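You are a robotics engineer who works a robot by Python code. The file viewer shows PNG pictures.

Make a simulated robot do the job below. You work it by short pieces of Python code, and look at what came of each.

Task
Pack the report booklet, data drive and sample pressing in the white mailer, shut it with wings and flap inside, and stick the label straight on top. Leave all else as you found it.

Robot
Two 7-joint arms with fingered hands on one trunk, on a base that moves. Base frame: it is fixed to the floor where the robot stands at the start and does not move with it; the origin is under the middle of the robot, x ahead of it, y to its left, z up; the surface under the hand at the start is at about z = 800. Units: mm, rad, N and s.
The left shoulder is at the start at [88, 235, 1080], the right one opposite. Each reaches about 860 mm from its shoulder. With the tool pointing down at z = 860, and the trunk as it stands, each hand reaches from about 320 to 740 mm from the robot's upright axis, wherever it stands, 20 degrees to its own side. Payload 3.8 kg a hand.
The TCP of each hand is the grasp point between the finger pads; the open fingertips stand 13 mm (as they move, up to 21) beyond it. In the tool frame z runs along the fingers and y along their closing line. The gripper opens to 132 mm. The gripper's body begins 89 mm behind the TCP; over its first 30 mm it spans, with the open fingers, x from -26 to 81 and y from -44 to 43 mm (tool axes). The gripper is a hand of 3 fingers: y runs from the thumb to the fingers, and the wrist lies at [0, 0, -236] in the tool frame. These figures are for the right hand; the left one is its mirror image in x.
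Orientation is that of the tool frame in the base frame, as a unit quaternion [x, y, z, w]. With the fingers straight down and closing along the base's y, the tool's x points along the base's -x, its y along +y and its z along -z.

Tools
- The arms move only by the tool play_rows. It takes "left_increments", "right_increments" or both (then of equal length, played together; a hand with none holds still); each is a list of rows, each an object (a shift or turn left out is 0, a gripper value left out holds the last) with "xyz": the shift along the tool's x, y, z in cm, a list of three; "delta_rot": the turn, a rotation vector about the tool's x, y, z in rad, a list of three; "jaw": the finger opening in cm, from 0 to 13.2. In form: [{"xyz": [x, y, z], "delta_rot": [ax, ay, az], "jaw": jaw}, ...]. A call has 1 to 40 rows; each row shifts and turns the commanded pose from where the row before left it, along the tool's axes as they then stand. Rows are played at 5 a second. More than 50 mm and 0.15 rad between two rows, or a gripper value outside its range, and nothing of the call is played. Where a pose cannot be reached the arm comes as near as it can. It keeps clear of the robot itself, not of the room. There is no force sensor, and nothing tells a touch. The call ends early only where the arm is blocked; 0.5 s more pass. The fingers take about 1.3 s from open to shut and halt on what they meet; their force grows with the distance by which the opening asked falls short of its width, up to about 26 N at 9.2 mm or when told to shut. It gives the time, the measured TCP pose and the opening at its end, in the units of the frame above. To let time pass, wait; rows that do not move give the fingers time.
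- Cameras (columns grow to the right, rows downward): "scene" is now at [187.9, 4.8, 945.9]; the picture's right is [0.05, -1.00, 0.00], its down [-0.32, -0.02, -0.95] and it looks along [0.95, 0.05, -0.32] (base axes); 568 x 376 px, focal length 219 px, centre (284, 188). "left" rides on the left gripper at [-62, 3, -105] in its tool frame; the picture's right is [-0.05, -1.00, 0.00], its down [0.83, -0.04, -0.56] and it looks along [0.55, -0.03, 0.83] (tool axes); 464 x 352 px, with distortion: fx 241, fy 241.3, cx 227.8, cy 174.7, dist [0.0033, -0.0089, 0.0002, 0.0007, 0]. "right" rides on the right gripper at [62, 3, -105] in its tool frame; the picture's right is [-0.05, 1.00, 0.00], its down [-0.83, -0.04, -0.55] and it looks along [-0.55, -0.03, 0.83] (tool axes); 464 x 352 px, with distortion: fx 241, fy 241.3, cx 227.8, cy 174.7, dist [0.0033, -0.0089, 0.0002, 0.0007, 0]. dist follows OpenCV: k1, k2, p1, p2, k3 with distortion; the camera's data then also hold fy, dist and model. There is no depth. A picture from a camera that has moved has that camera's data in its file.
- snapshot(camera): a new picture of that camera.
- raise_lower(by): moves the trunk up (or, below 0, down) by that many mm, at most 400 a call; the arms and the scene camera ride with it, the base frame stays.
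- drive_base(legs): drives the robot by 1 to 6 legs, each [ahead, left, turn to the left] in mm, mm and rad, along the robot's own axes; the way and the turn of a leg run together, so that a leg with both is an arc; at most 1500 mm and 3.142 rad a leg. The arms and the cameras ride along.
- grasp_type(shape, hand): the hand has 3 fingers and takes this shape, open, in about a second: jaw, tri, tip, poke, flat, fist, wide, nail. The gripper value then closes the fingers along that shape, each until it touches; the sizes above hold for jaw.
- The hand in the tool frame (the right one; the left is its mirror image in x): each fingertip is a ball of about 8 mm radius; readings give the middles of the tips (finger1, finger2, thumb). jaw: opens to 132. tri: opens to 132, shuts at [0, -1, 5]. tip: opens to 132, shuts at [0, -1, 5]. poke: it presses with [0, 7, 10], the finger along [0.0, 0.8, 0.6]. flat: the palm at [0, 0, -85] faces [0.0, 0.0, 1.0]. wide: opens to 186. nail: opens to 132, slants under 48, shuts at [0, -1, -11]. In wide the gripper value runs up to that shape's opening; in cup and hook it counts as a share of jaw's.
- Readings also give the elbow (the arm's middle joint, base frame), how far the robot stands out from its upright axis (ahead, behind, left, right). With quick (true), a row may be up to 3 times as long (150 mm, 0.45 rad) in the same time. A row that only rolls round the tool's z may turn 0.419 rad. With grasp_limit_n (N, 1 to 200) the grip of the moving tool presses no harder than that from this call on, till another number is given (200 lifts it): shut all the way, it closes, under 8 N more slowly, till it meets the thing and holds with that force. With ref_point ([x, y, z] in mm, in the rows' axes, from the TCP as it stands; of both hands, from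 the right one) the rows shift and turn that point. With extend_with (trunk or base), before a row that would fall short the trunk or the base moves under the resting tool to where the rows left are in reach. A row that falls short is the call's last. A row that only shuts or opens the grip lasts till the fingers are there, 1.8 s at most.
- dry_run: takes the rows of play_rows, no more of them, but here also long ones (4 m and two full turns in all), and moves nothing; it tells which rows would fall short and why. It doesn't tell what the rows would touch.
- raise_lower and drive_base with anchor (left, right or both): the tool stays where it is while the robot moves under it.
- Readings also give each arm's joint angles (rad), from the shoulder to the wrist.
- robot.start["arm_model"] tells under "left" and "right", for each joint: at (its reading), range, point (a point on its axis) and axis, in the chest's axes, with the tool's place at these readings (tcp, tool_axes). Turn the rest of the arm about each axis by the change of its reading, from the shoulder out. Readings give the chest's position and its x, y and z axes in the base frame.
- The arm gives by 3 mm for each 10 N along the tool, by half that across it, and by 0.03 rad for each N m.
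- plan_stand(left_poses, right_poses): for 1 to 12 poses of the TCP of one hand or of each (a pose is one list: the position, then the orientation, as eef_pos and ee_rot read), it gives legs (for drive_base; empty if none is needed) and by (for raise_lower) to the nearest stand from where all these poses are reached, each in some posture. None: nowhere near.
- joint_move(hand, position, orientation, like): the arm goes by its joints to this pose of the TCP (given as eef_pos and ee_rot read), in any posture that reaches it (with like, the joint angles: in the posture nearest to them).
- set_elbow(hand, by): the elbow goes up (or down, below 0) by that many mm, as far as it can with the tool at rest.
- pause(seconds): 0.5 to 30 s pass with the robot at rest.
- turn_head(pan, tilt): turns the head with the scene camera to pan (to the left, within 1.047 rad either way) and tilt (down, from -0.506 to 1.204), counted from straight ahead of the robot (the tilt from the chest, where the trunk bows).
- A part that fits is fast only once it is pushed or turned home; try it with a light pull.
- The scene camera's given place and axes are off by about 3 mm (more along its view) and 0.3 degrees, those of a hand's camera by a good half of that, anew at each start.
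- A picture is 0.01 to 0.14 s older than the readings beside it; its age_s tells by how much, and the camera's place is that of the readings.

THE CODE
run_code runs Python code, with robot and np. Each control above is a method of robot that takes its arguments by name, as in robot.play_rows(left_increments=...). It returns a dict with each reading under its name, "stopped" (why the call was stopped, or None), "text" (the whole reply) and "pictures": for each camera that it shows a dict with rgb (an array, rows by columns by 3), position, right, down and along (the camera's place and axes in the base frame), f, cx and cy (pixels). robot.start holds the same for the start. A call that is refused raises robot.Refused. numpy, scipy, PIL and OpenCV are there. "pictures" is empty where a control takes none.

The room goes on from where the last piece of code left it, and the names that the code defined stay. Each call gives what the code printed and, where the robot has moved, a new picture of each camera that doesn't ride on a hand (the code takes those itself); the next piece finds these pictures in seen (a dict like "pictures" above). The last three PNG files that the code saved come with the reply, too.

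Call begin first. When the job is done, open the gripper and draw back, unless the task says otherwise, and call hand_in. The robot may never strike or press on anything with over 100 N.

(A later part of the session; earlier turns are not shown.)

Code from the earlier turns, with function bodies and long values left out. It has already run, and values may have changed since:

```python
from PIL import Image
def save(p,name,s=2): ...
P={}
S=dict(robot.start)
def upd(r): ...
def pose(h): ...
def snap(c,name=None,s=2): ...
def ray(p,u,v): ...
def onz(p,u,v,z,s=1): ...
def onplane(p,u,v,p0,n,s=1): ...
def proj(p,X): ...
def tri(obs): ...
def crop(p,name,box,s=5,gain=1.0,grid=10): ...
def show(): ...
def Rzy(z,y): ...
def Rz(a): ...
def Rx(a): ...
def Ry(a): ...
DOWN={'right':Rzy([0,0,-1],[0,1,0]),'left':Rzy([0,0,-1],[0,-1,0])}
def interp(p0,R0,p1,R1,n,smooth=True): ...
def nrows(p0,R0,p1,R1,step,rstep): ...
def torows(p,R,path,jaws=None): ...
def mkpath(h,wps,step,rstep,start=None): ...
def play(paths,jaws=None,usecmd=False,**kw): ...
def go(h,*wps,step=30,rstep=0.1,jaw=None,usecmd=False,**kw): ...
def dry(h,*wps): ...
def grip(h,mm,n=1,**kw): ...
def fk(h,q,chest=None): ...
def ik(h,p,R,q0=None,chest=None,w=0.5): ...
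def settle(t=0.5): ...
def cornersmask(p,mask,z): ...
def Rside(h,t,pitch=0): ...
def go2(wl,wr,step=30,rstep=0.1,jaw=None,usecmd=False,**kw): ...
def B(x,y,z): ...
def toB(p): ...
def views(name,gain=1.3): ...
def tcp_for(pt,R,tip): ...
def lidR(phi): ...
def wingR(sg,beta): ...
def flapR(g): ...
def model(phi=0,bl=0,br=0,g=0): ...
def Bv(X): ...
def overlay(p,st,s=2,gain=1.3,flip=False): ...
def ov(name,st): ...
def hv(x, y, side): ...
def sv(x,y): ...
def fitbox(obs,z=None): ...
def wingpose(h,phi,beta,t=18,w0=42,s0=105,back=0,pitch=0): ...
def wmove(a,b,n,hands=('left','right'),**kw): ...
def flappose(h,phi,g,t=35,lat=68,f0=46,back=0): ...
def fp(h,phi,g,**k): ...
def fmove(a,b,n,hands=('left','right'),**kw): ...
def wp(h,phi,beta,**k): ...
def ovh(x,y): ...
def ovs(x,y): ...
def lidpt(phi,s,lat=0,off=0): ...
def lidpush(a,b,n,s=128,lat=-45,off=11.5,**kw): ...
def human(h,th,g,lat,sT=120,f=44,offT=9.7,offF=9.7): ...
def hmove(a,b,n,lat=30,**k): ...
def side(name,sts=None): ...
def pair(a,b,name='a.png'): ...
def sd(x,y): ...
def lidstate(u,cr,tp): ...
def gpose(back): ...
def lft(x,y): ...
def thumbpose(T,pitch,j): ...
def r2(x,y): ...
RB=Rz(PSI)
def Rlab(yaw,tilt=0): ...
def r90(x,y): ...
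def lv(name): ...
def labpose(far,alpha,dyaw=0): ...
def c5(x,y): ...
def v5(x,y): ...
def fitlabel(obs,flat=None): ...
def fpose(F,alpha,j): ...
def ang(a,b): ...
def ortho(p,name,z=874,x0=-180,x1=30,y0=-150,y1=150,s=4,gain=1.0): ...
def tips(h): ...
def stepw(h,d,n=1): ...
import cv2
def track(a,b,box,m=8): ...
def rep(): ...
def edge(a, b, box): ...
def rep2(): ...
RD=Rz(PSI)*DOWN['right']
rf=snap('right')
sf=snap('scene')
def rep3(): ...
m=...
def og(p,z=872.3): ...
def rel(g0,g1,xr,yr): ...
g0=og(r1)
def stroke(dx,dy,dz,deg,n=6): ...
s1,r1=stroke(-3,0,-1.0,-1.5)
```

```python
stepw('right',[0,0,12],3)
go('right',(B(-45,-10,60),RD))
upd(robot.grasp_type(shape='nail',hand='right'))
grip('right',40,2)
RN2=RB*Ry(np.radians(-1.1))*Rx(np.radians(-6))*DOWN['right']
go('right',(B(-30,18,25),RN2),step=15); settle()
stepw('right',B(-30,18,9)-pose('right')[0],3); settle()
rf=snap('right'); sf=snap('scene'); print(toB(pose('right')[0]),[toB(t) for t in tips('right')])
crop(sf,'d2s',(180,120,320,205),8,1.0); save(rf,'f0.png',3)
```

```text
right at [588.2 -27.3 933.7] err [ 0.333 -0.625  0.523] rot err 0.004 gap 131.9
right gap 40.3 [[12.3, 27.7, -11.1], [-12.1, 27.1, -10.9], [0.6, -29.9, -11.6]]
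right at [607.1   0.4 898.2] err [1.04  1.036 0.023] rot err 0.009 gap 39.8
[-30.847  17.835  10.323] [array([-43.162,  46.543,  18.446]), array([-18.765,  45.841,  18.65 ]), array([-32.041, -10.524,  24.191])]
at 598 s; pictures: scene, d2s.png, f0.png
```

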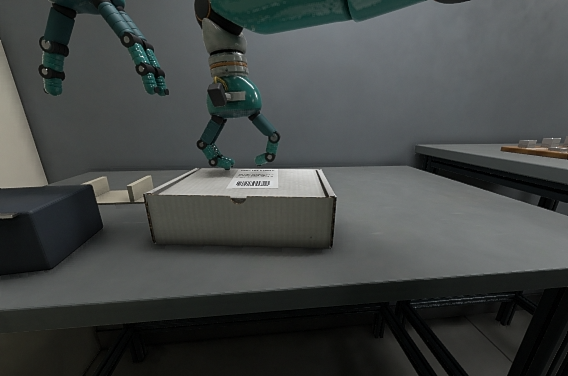

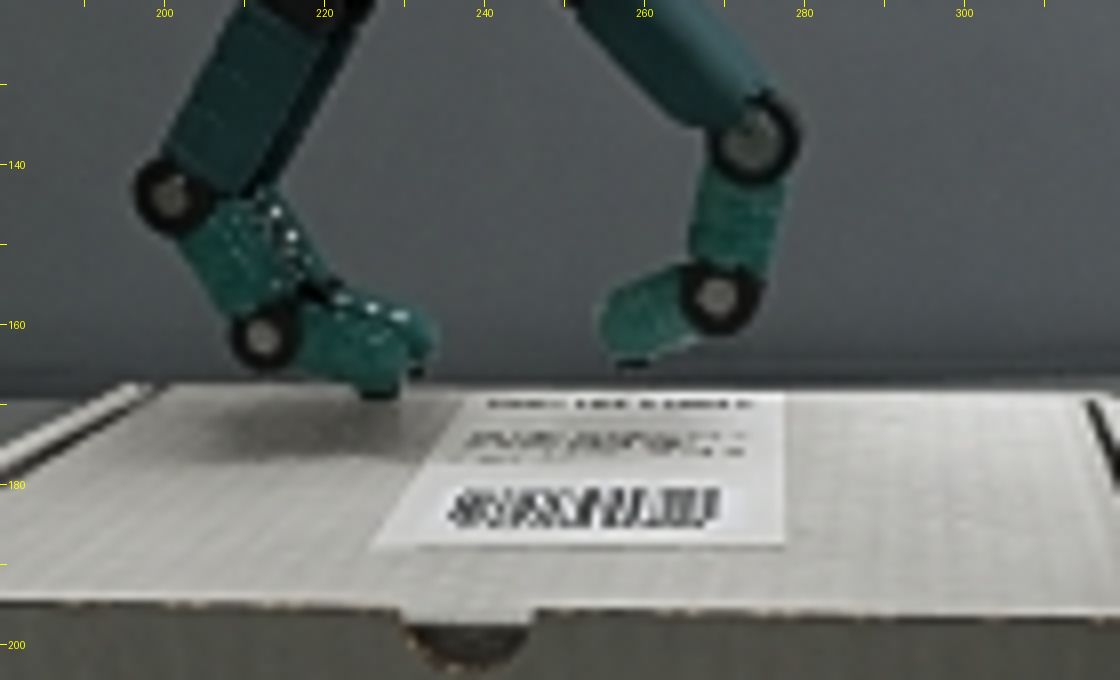

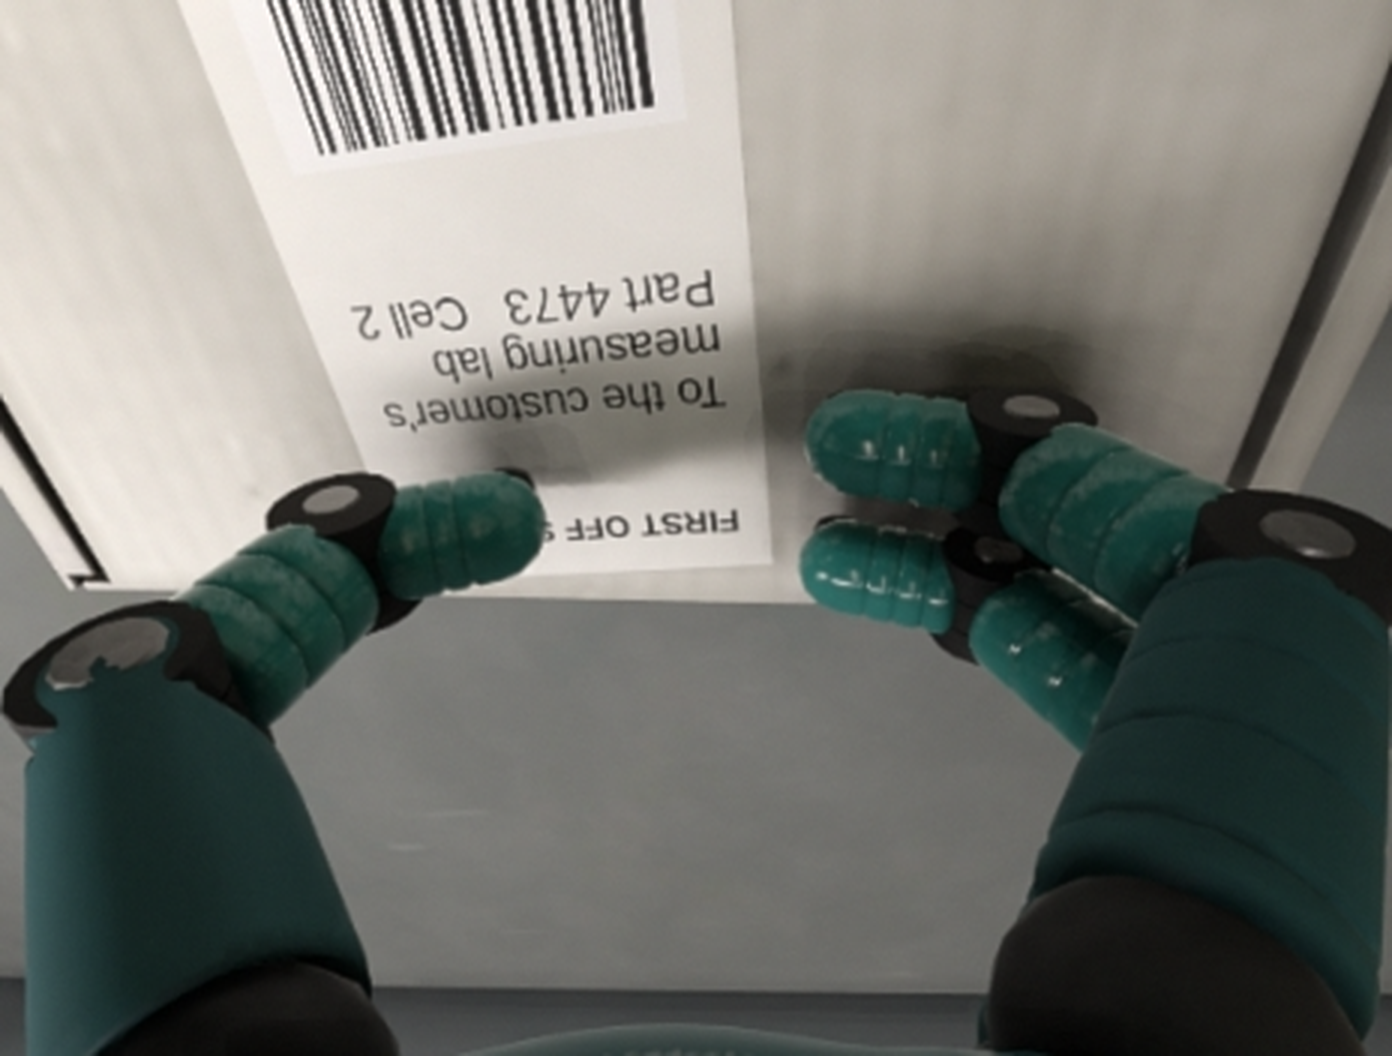

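```python
def rep4():
    s1=snap('scene'); r1=snap('right')
    a=edge(rf,r1,(278,136,322,162)); a2=edge(rf,r1,(328,131,358,146)); b=edge(rf,r1,(275,180,318,200))
    print('tcp',np.round(toB(pose('right')[0]),1),'thumb',track(sf,s1,(262,150,276,163),10),'fing',track(sf,s1,(207,155,219,166),10),'| near',a,a2,'far',b)
    return s1,r1,min(max(abs(a[:2]).max(),abs(a2[:2]).max()),abs(b[:2]).max()),max(abs(a2[:2]).max(),abs(b[:2]).max())
stepw('right',[0,0,-6],2); settle(); s1,r1,m,M=rep4()
for i in range(6):
    if m>0.7 or M>1.6: break
    stepw('right',[0,0,-1]); settle(); s1,r1,m,M=rep4()
crop(s1,'d2s',(180,120,320,205),8,1.0); save(r1,'f1.png',3)
```

```text
tcp [-29.7  17.7   5.1] thumb [-0.12  4.12  0.94] fing [0.25 3.88 0.86] | near [ 0.01 -0.03  0.99] [-0.02  0.05  1.  ] far [-0.01 -0.03  1.  ]
tcp [-28.4  16.8   5.1] thumb [-0.12  4.75  0.9 ] fing [0.38 4.5  0.85] | near [0.02 0.01 0.99] [0.02 0.02 1.  ] far [ 0.   -0.01  1.  ]
tcp [-31.6  18.5   2.7] thumb [-0.25  5.38  0.89] fing [0.38 5.25 0.82] | near [0.01 0.01 0.99] [-0.02  0.07  0.99] far [0. 0. 1.]
tcp [-32.3  17.7   1.6] thumb [0.38 6.38 0.89] fing [0.88 6.12 0.83] | near [0.04 0.06 0.98] [-0.06  0.08  0.99] far [0.07 0.2  0.99]
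tcp [-32.   18.2   1.6] thumb [0.12 6.38 0.9 ] fing [0.75 6.12 0.83] | near [0.04 0.01 0.98] [-0.01  0.06  0.99] far [-1.1   0.01  0.99]
tcp [-31.2  17.4   1.2] thumb [-0.12  6.62  0.88] fing [0.62 6.25 0.82] | near [-0.59  0.26  0.97] [-0.59  0.16  0.99] far [-1.64  0.31  0.99]
at 604 s; pictures: scene, d2s.png, f1.png
```

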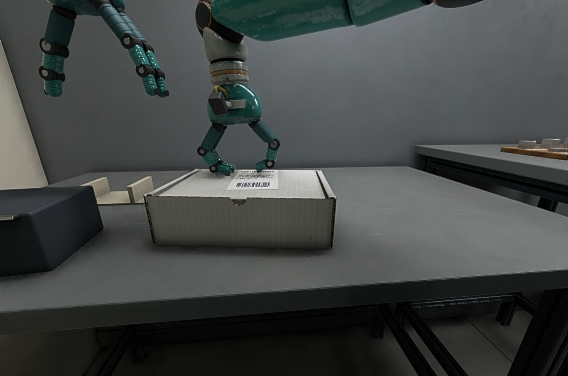

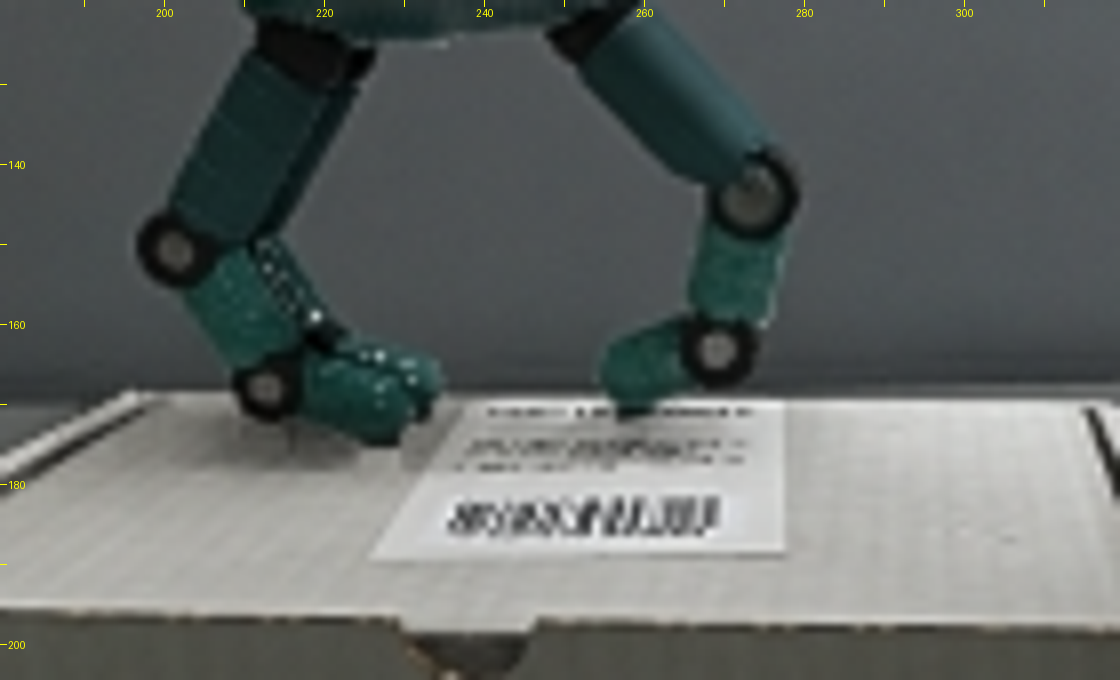

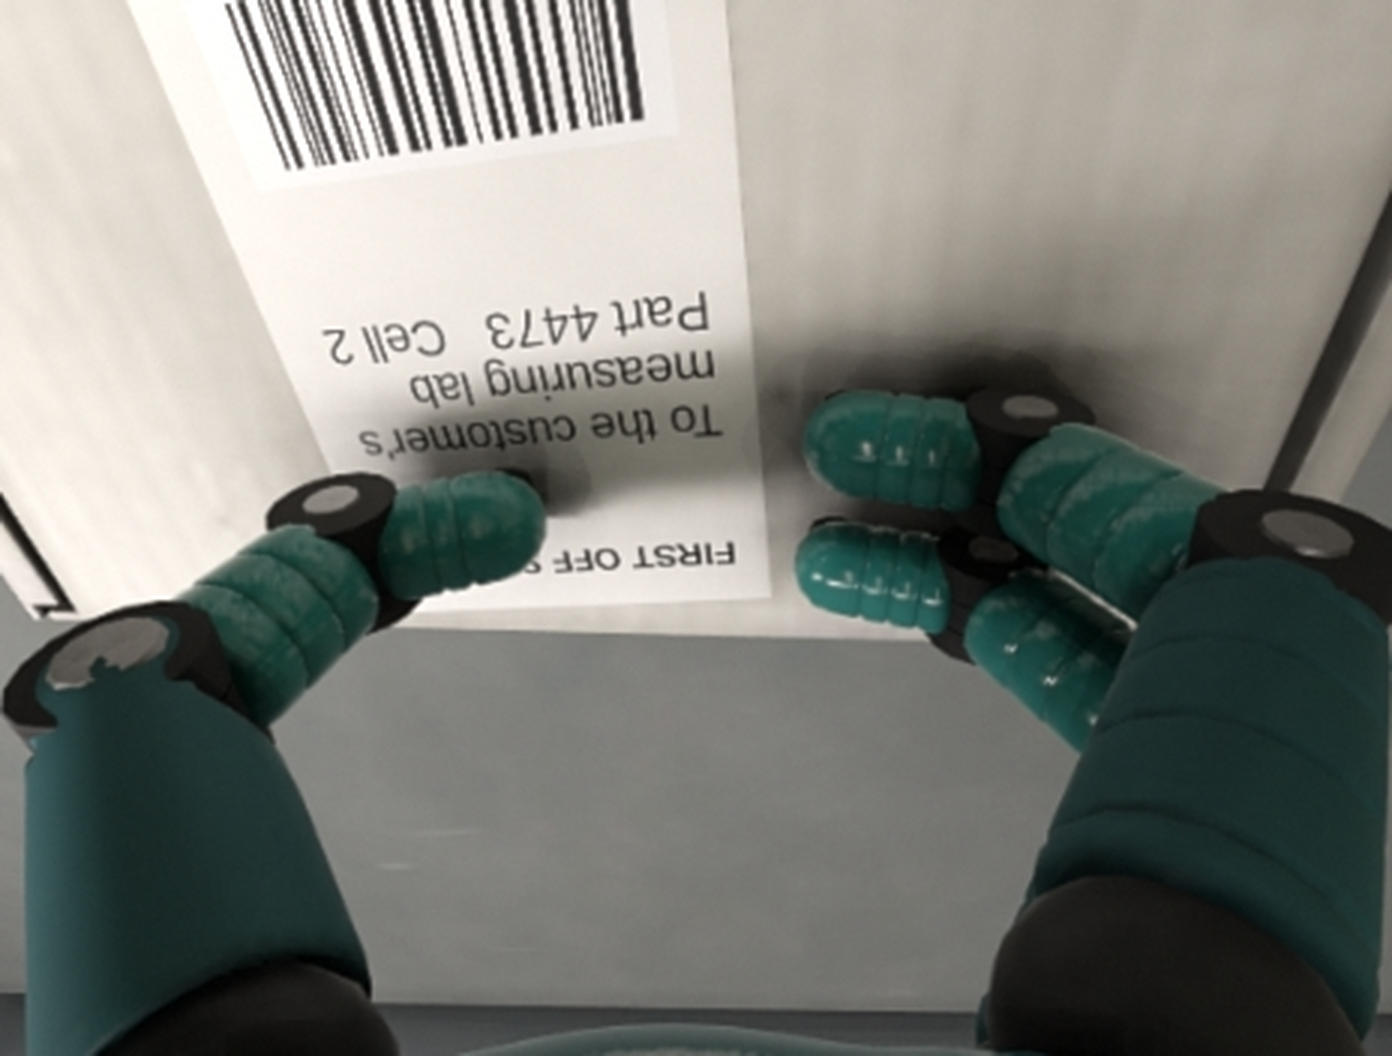

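```python
sA=snap('scene'); ims=[]
for d in (6,2.5,2.5,2.5):
    stepw('right',RB.apply([0,-d,-0.1]),4); settle(); s1=snap('scene'); r1=snap('right')
    print(np.round(toB(pose('right')[0]),1),'near',edge(rf,r1,(328,131,358,146)),'far',edge(rf,r1,(275,180,318,200)),'box',edge(sA,s1,(312,183,340,210)),'boxback',edge(sA,s1,(308,166,326,180)),'barcode',edge(sA,s1,(232,180,281,191)))
    ims.append(Image.fromarray(np.clip(r1['rgb'][110:220,200:360]*1.1,0,255).astype(np.uint8)).resize((800,550),Image.BICUBIC))
m=Image.new('RGB',(1600,1100))
for i,im in enumerate(ims): m.paste(im,((i%2)*800,(i//2)*550))
m.save('f2.png'); ortho(r1,'of2',z=872.5)
```

```text
[-32.3  13.1   0.3] near [-0.36  0.09  0.99] far [1.53 0.03 0.99] box [0.26 0.08 0.99] boxback [0.21 0.05 0.99] barcode [0.12 0.15 0.96]
[-32.5  11.    1.4] near [-0.24  0.11  0.99] far [-0.19 -0.13  1.  ] box [0.26 0.08 0.99] boxback [0.19 0.04 0.99] barcode [0.13 0.19 0.94]
[-32.9   9.3   2.4] near [-0.27  0.12  0.99] far [ 1.02 -0.39  0.99] box [0.29 0.12 0.99] boxback [0.21 0.04 0.99] barcode [0.13 0.21 0.94]
[-32.4   7.3   1.7] near [-0.43  0.1   0.99] far [-1.27  0.    0.99] box [3.08 0.59 0.99] boxback [2.74 0.2  0.99] barcode [ 2.71 -0.05  0.89]
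at 611 s; pictures: scene, f2.png, of2.png
```

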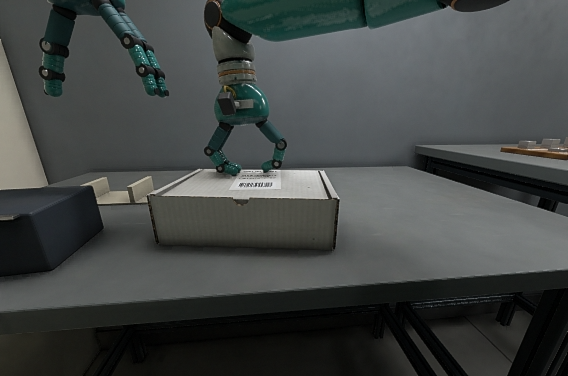

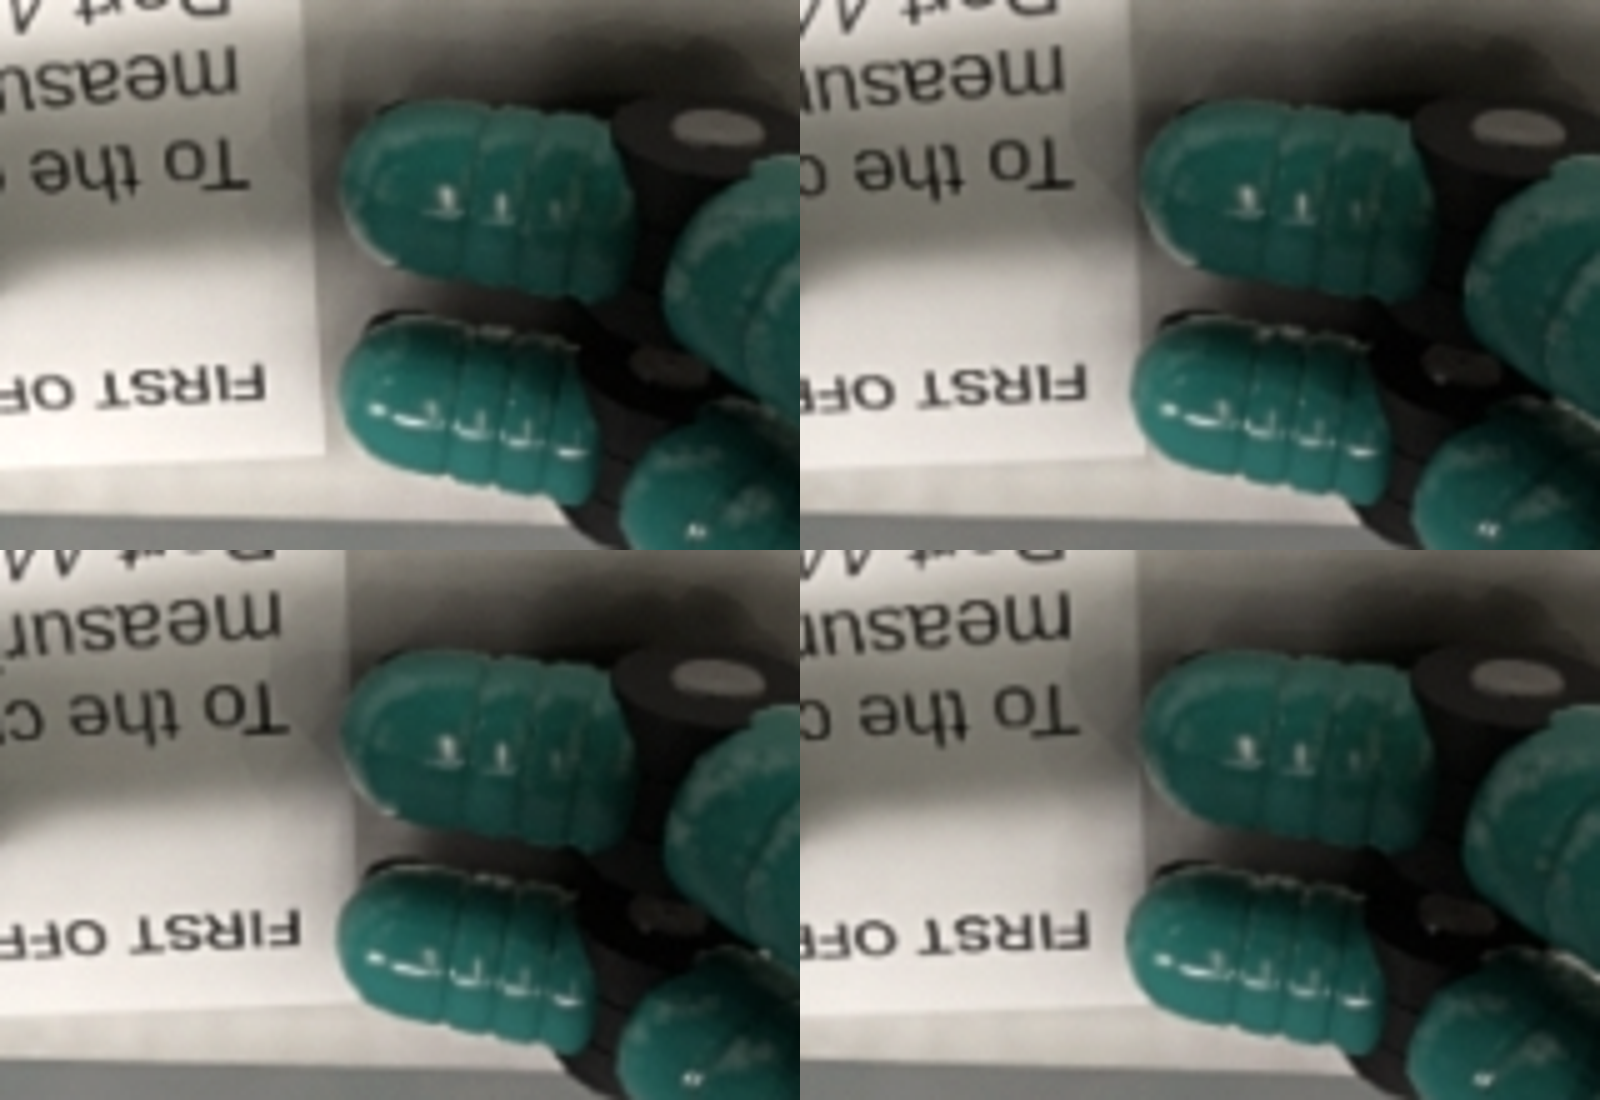

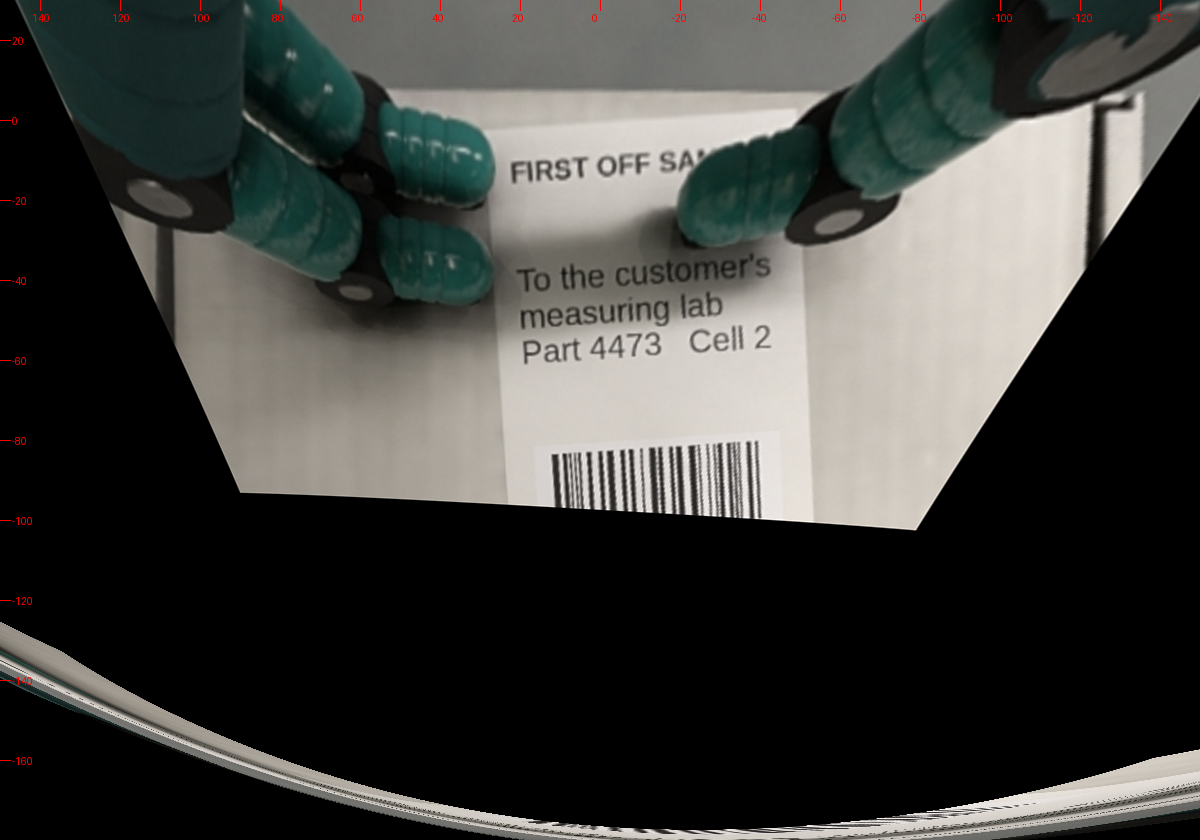

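```python
stepw('right',RB.apply([0,0.7,4]),2); stepw('right',[0,0,30],3)
upd(robot.grasp_type(shape='jaw',hand='right'))
go('right',(B(-108,-10,80),RD)); settle()
r1=snap('right','g0',3); im=ortho(r1,'og0',z=872.5)
```

```text
right at [527.2 -19.7 955.9] err [ 1.894 -0.444  2.723] rot err 0.006 gap 131.6
at 615 s; pictures: scene, g0.png, og0.png
```

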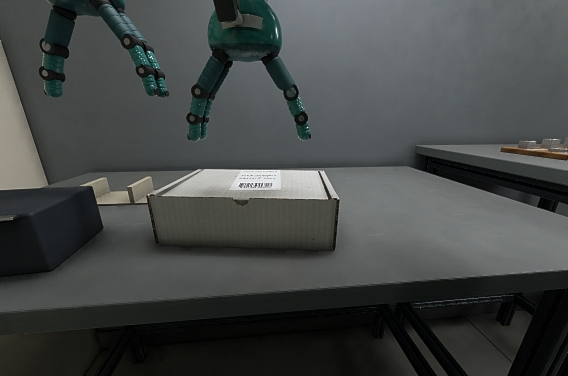

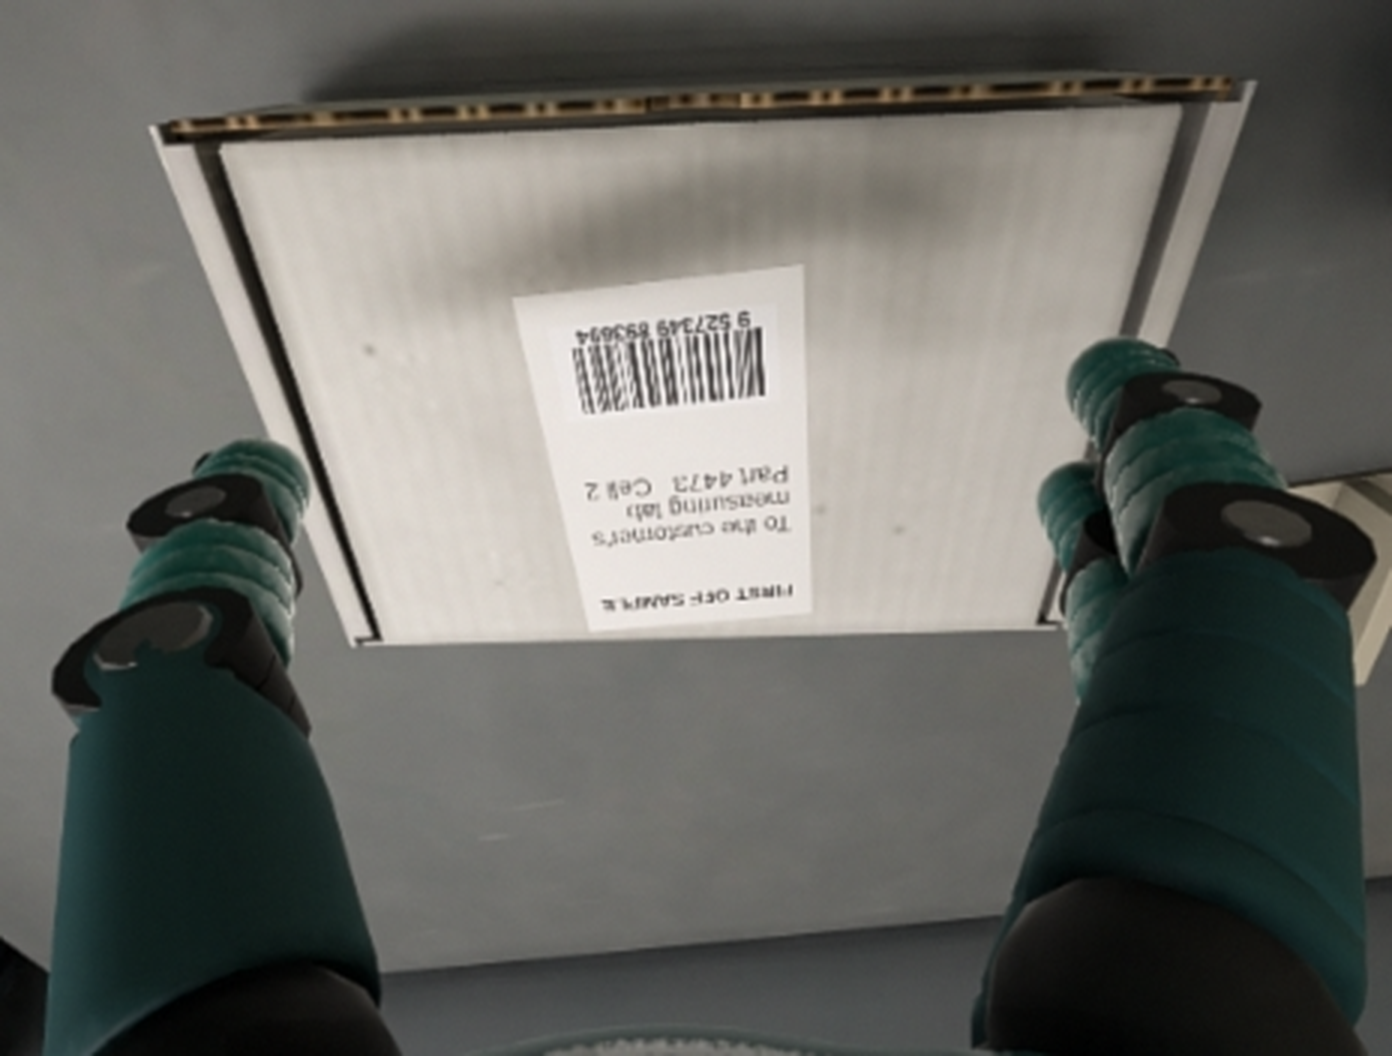

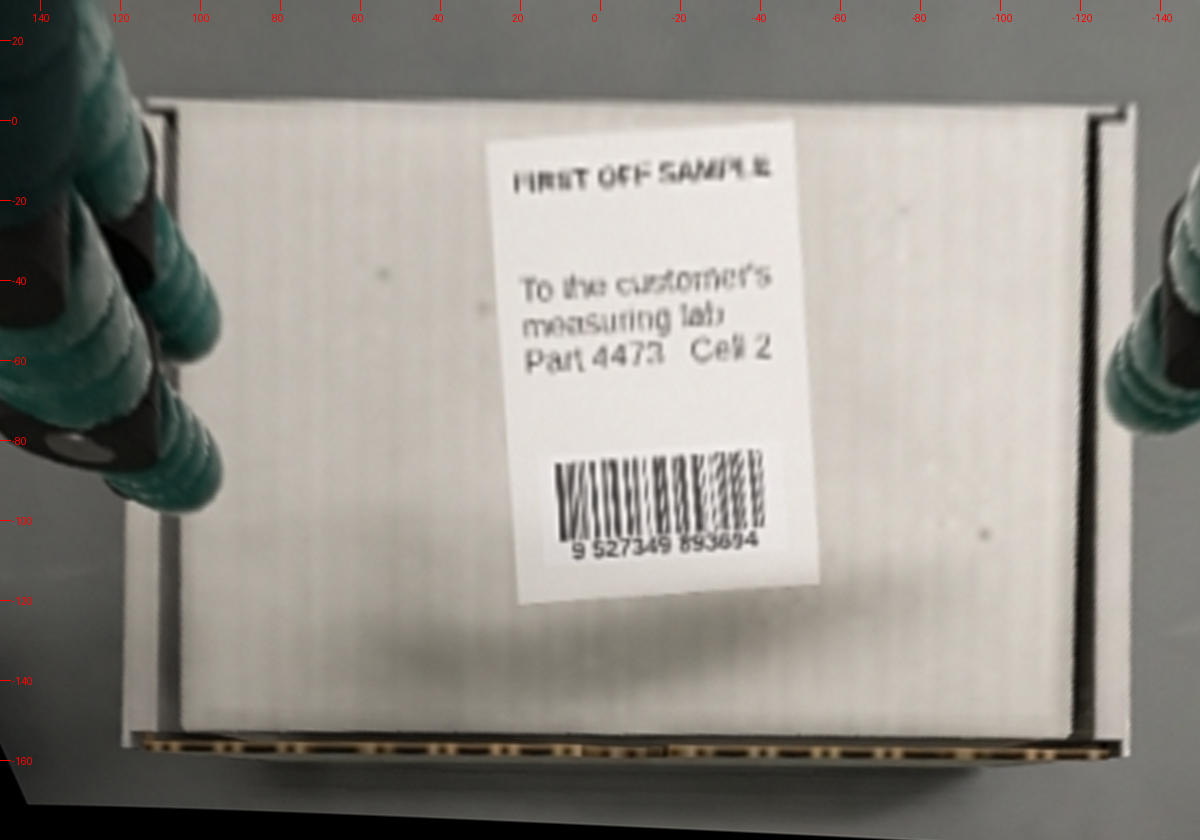

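```python
G=cv2.cvtColor(np.array(im),cv2.COLOR_RGB2GRAY).astype(np.float32)
from scipy.ndimage import map_coordinates, gaussian_filter1d
def fitedge(a,b,sign,w=10):
    a=np.array(a,float); b=np.array(b,float); t=(b-a)/np.linalg.norm(b-a); n=np.array([-t[1],t[0]])
    pts=[]
    for s in np.linspace(0.08,0.92,60):
        c=a+(b-a)*s; o=np.arange(-w,w+.01,0.25)
        pr=np.mean([map_coordinates(G,[(c[1]+k*t[1]+o*n[1]),(c[0]+k*t[0]+o*n[0])],order=1) for k in range(-4,5)],0)
        d=gaussian_filter1d(pr,6,order=1); d=np.abs(d) if sign==0 else d*sign
        pts.append(c+n*o[np.argmax(d)])
    pts=np.array(pts); vx,vy,x,y=cv2.fitLine(pts.astype(np.float32),cv2.DIST_HUBER,0.5,0.01,0.01).ravel()
    an=(-np.degrees(np.arctan2(vy,vx))+45)%90-45
    return round(float(an),2)
E={'lab far':fitedge((486,143),(793,121),0,7),'lab near':fitedge((518,605),(820,583),0,7),'lab L':fitedge((486,143),(518,605),0,7),'lab R':fitedge((793,121),(820,583),0,7),
'lid back':fitedge((180,98),(1090,103),0,7),'lid front':fitedge((182,730),(1070,738),0,7),'lid L':fitedge((177,115),(181,730),0,7),'lid R':fitedge((1088,120),(1072,735),0,7)}
print(E)
print('short',(E['lab far']+E['lab near'])/2-(E['lid back']*0.6+E['lid front']*0.4),'long',(E['lab L']+E['lab R'])/2-(E['lid L']*0.48+E['lid R']*0.52))
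```

```text
{'lab far': 4.02, 'lab near': 3.86, 'lab L': 4.13, 'lab R': 3.35, 'lid back': -0.48, 'lid front': -0.52, 'lid L': 0.26, 'lid R': -1.56}
short 4.436 long 4.4264
at 615 s; pictures: none, as the robot has not moved
```

```python
def gi(p,z): return cv2.cvtColor(np.array(ortho(p,'/tmp/_o',z=z)),cv2.COLOR_RGB2GRAY).astype(np.float32)
G=gi(P['c0'],874)
E={'lab far':fitedge((466,154),(766,130),0,7),'lab near':fitedge((503,608),(801,583),0,7),'lab L':fitedge((466,154),(503,608),0,7),'lab R':fitedge((766,130),(801,583),0,7),
'lid back':fitedge((160,112),(1050,112),0,7),'lid L':fitedge((158,125),(166,700),0,7),'lid R':fitedge((1057,125),(1050,650),0,7)}
print(E); print('c0 short',(E['lab far']+E['lab near'])/2-E['lid back'],'long',(E['lab L']+E['lab R'])/2-(E['lid L']*0.48+E['lid R']*0.52))
G=gi(P['e0'] if 'e0' in P else P['d0'],874)
E={'lab far':fitedge((580,134),(776,118),0,7),'lab near':fitedge((511,602),(808,578),0,7),'lab R':fitedge((776,118),(808,578),0,7),'lid back':fitedge((480,102),(1060,100),0,7),'lid front':fitedge((178,729),(1058,731),0,7)}
print('d0',E)
```

```text
{'lab far': 4.77, 'lab near': 4.59, 'lab L': 4.8, 'lab R': 4.19, 'lid back': 0.09, 'lid L': 0.91, 'lid R': -0.9}
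c0 short 4.59 long 4.5262
d0 {'lab far': 4.68, 'lab near': 4.61, 'lab R': 4.3, 'lid back': 0.09, 'lid front': -0.07}
at 615 s; pictures: _o.png
```

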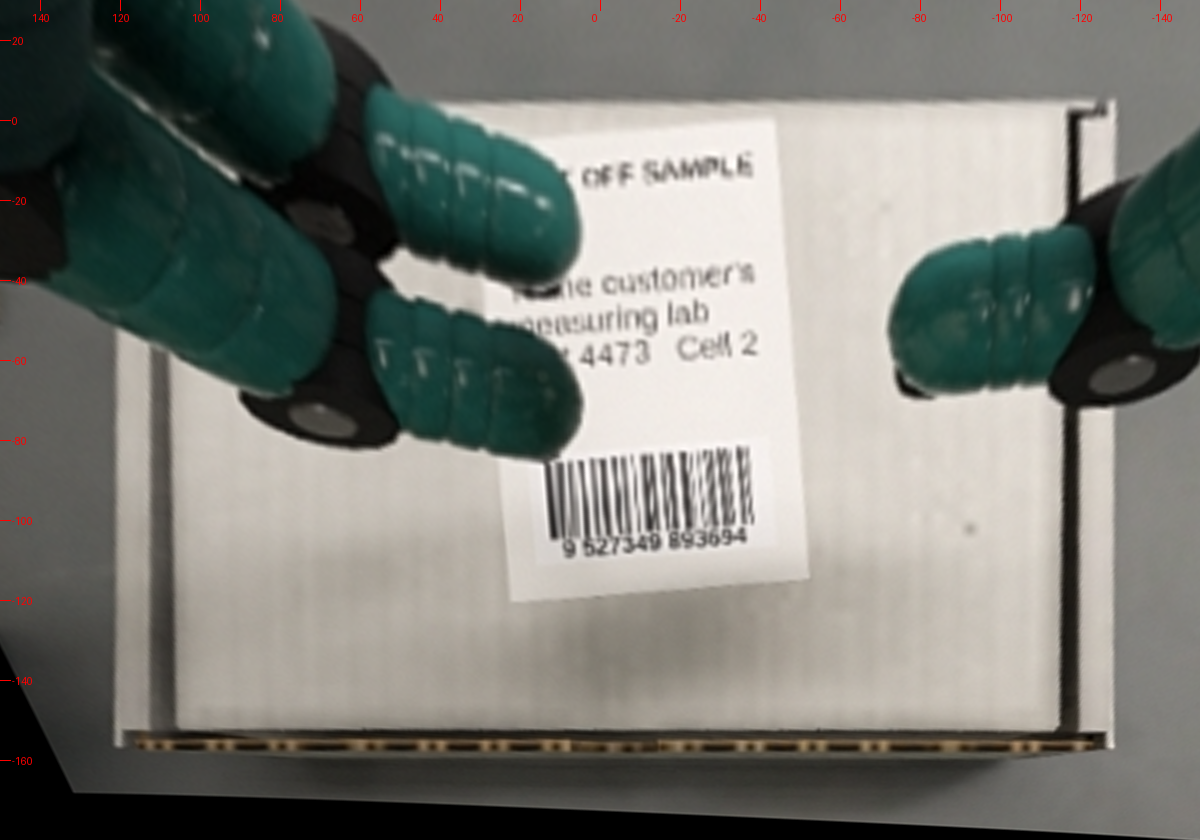

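```python
grip('right',32,1)
RT=RB*Rz(np.radians(4))*Ry(np.radians(-1.1))*Rx(np.radians(2.5))*DOWN['right']
go('right',(B(-62,-13.5,40),RT),step=20); settle()
stepw('right',B(-62,-13.5,20)-pose('right')[0],3); settle()
sA=snap('scene'); rf=snap('right'); print(toB(pose('right')[0]),[toB(t) for t in tips('right')])
z0=toB(pose('right')[0])[2]; cz=z0
for d in (4,2,2,2):
    stepw('right',[0,0,-d],2); settle(); cz-=d; s1=snap('scene')
    print('cmd z %.1f'%cz,np.round(toB(pose('right')[0]),1),'gap',S['right_finger_gap'],'notch',edge(sA,s1,(232,194,254,207)),'lidR',edge(sA,s1,(315,183,338,202)))
r1=snap('right','h0',3); crop(s1,'d2s',(140,110,350,260),6,1.0)
```

```text
right gap 32.8 [[12.1, 23.1, 4.4], [-12.1, 23.0, 4.8], [-0.3, -26.1, 4.3]]
right at [570.5 -26.3 910.6] err [-0.073  1.848 -2.577] rot err 0.005 gap 32.9
[-63.048 -13.777  20.823] [array([-76.586,   9.398,  17.01 ]), array([-52.585,  10.224,  17.23 ]), array([-60.473, -38.868,  16.011])]
cmd z 16.8 [-63.2 -14.5  17. ] gap 32.9 notch [0.03 0.01 1.  ] lidR [-0.03 -0.02  1.  ]
cmd z 14.8 [-62.3 -14.6  17.2] gap 32.0 notch [0.03 0.09 1.  ] lidR [-0.08  0.02  1.  ]
cmd z 12.8 [-62.2 -14.5  17.4] gap 31.0 notch [0.06 0.13 1.  ] lidR [-0.16  0.09  0.99]
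cmd z 10.8 [-62.4 -14.7  16.1] gap 33.5 notch [0.   0.16 0.99] lidR [-0.24  0.11  0.99]
at 626 s; pictures: scene, h0.png, d2s.png
```

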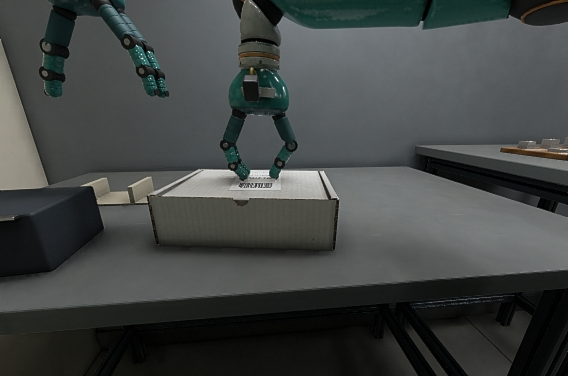

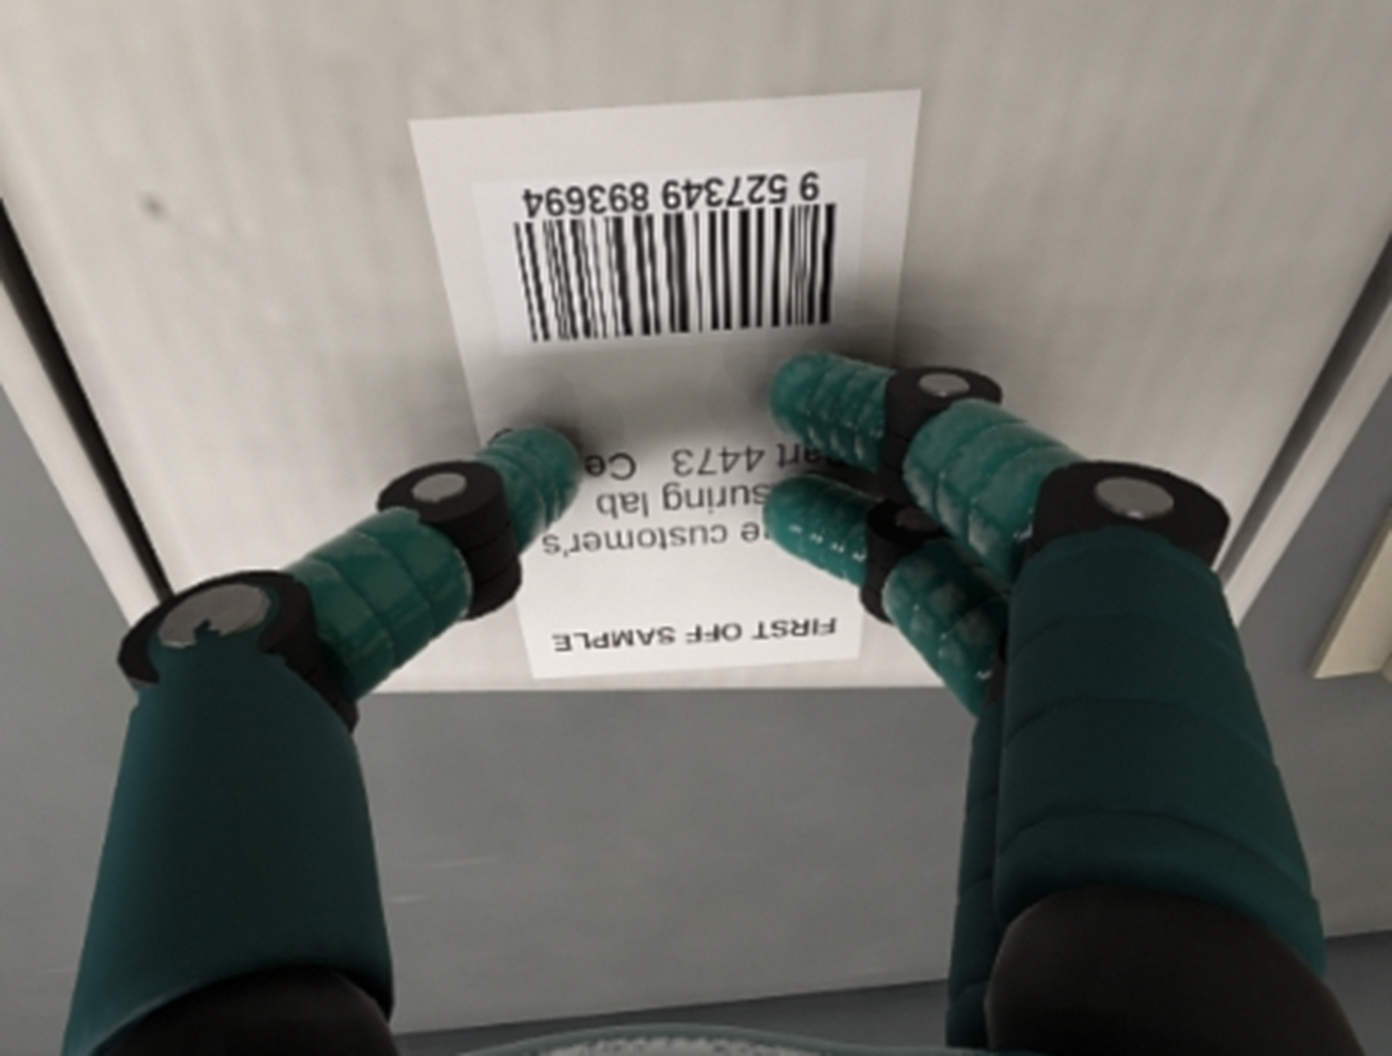

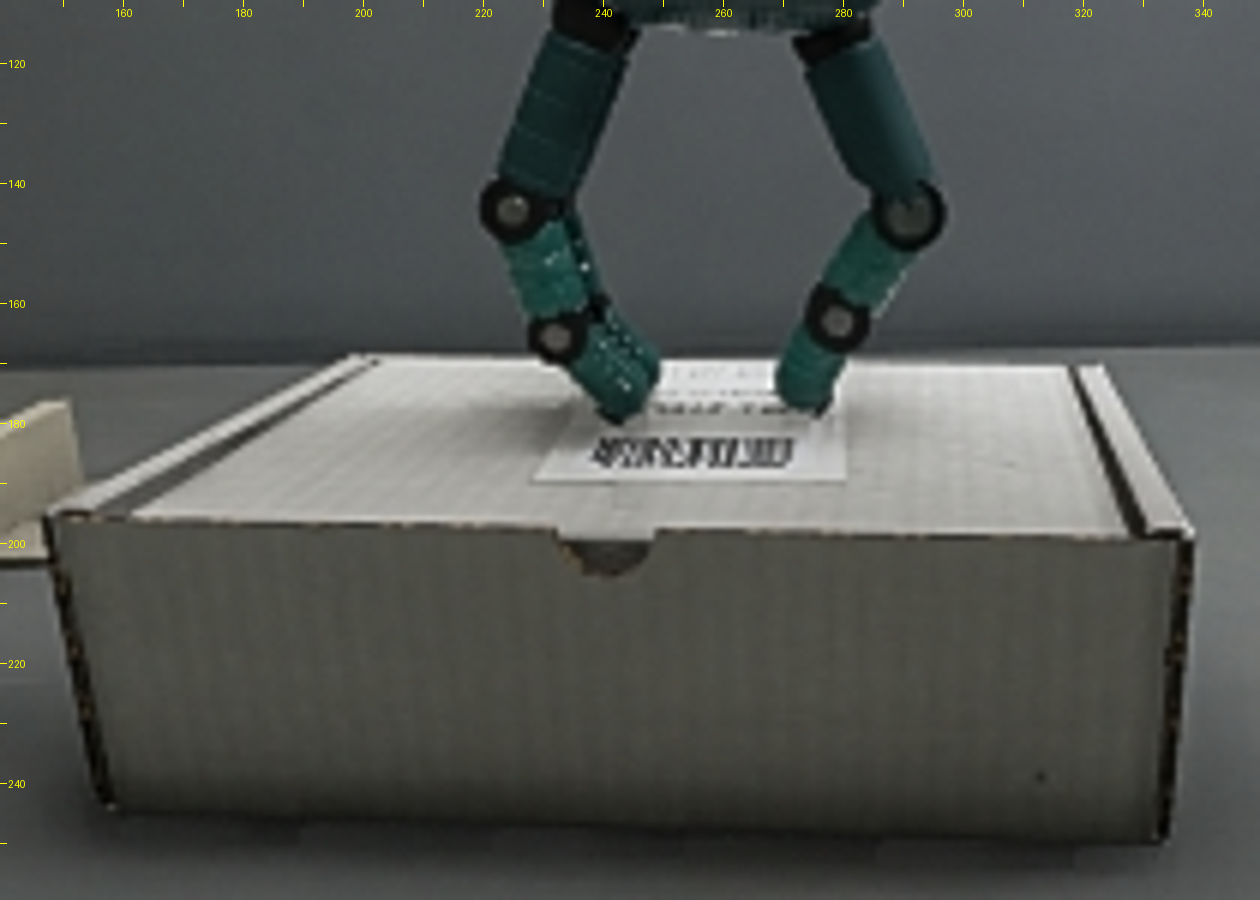

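```python
settle(1.0)
stepw('right',[0,0,18],3); settle()
for (x,y,zc) in ((-26,-11,17.3),(-99,-16,16.0)):
    stepw('right',B(x,y,28)-pose('right')[0],5); settle()
    stepw('right',B(x,y,22)-pose('right')[0],2); settle()
    z=toB(pose('right')[0])[2]
    stepw('right',[0,0,zc-4.5-z],6); settle(1.5)
    s1=snap('scene'); r1=snap('right')
    print(np.round(toB(pose('right')[0]),1),'cmd',zc-4.5,'gap',S['right_finger_gap'],'notch',edge(sA,s1,(232,194,254,207)),'lidR',edge(sA,s1,(315,183,338,202)))
    save(r1,'h%d.png'%(-x),2)
    stepw('right',[0,0,18],3); settle()
stepw('right',[0,0,30],2); grip('right',132,1)
go('right',(B(-108,-10,82),RD)); settle()
r1=snap('right'); P['g1']=r1; im=ortho(r1,'og1',z=872.5)
```

```text
[-26.4 -12.3  16.7] cmd 12.8 gap 31.4 notch [0.12 0.01 1.  ] lidR [-0.05  0.11  0.99]
[-99.4 -15.8  14.5] cmd 11.5 gap 31.9 notch [ 0.19 -0.42  0.97] lidR [-0.21 -0.48  0.98]
right gap 130.5 [[11.7, 73.7, 4.6], [-11.8, 73.5, 5.1], [0.3, -75.1, 4.8]]
right at [525.6 -17.3 956.4] err [0.294 1.956 1.223] rot err 0.007 gap 130.6
at 647 s; pictures: scene, h26.png, h99.png, og1.png
```

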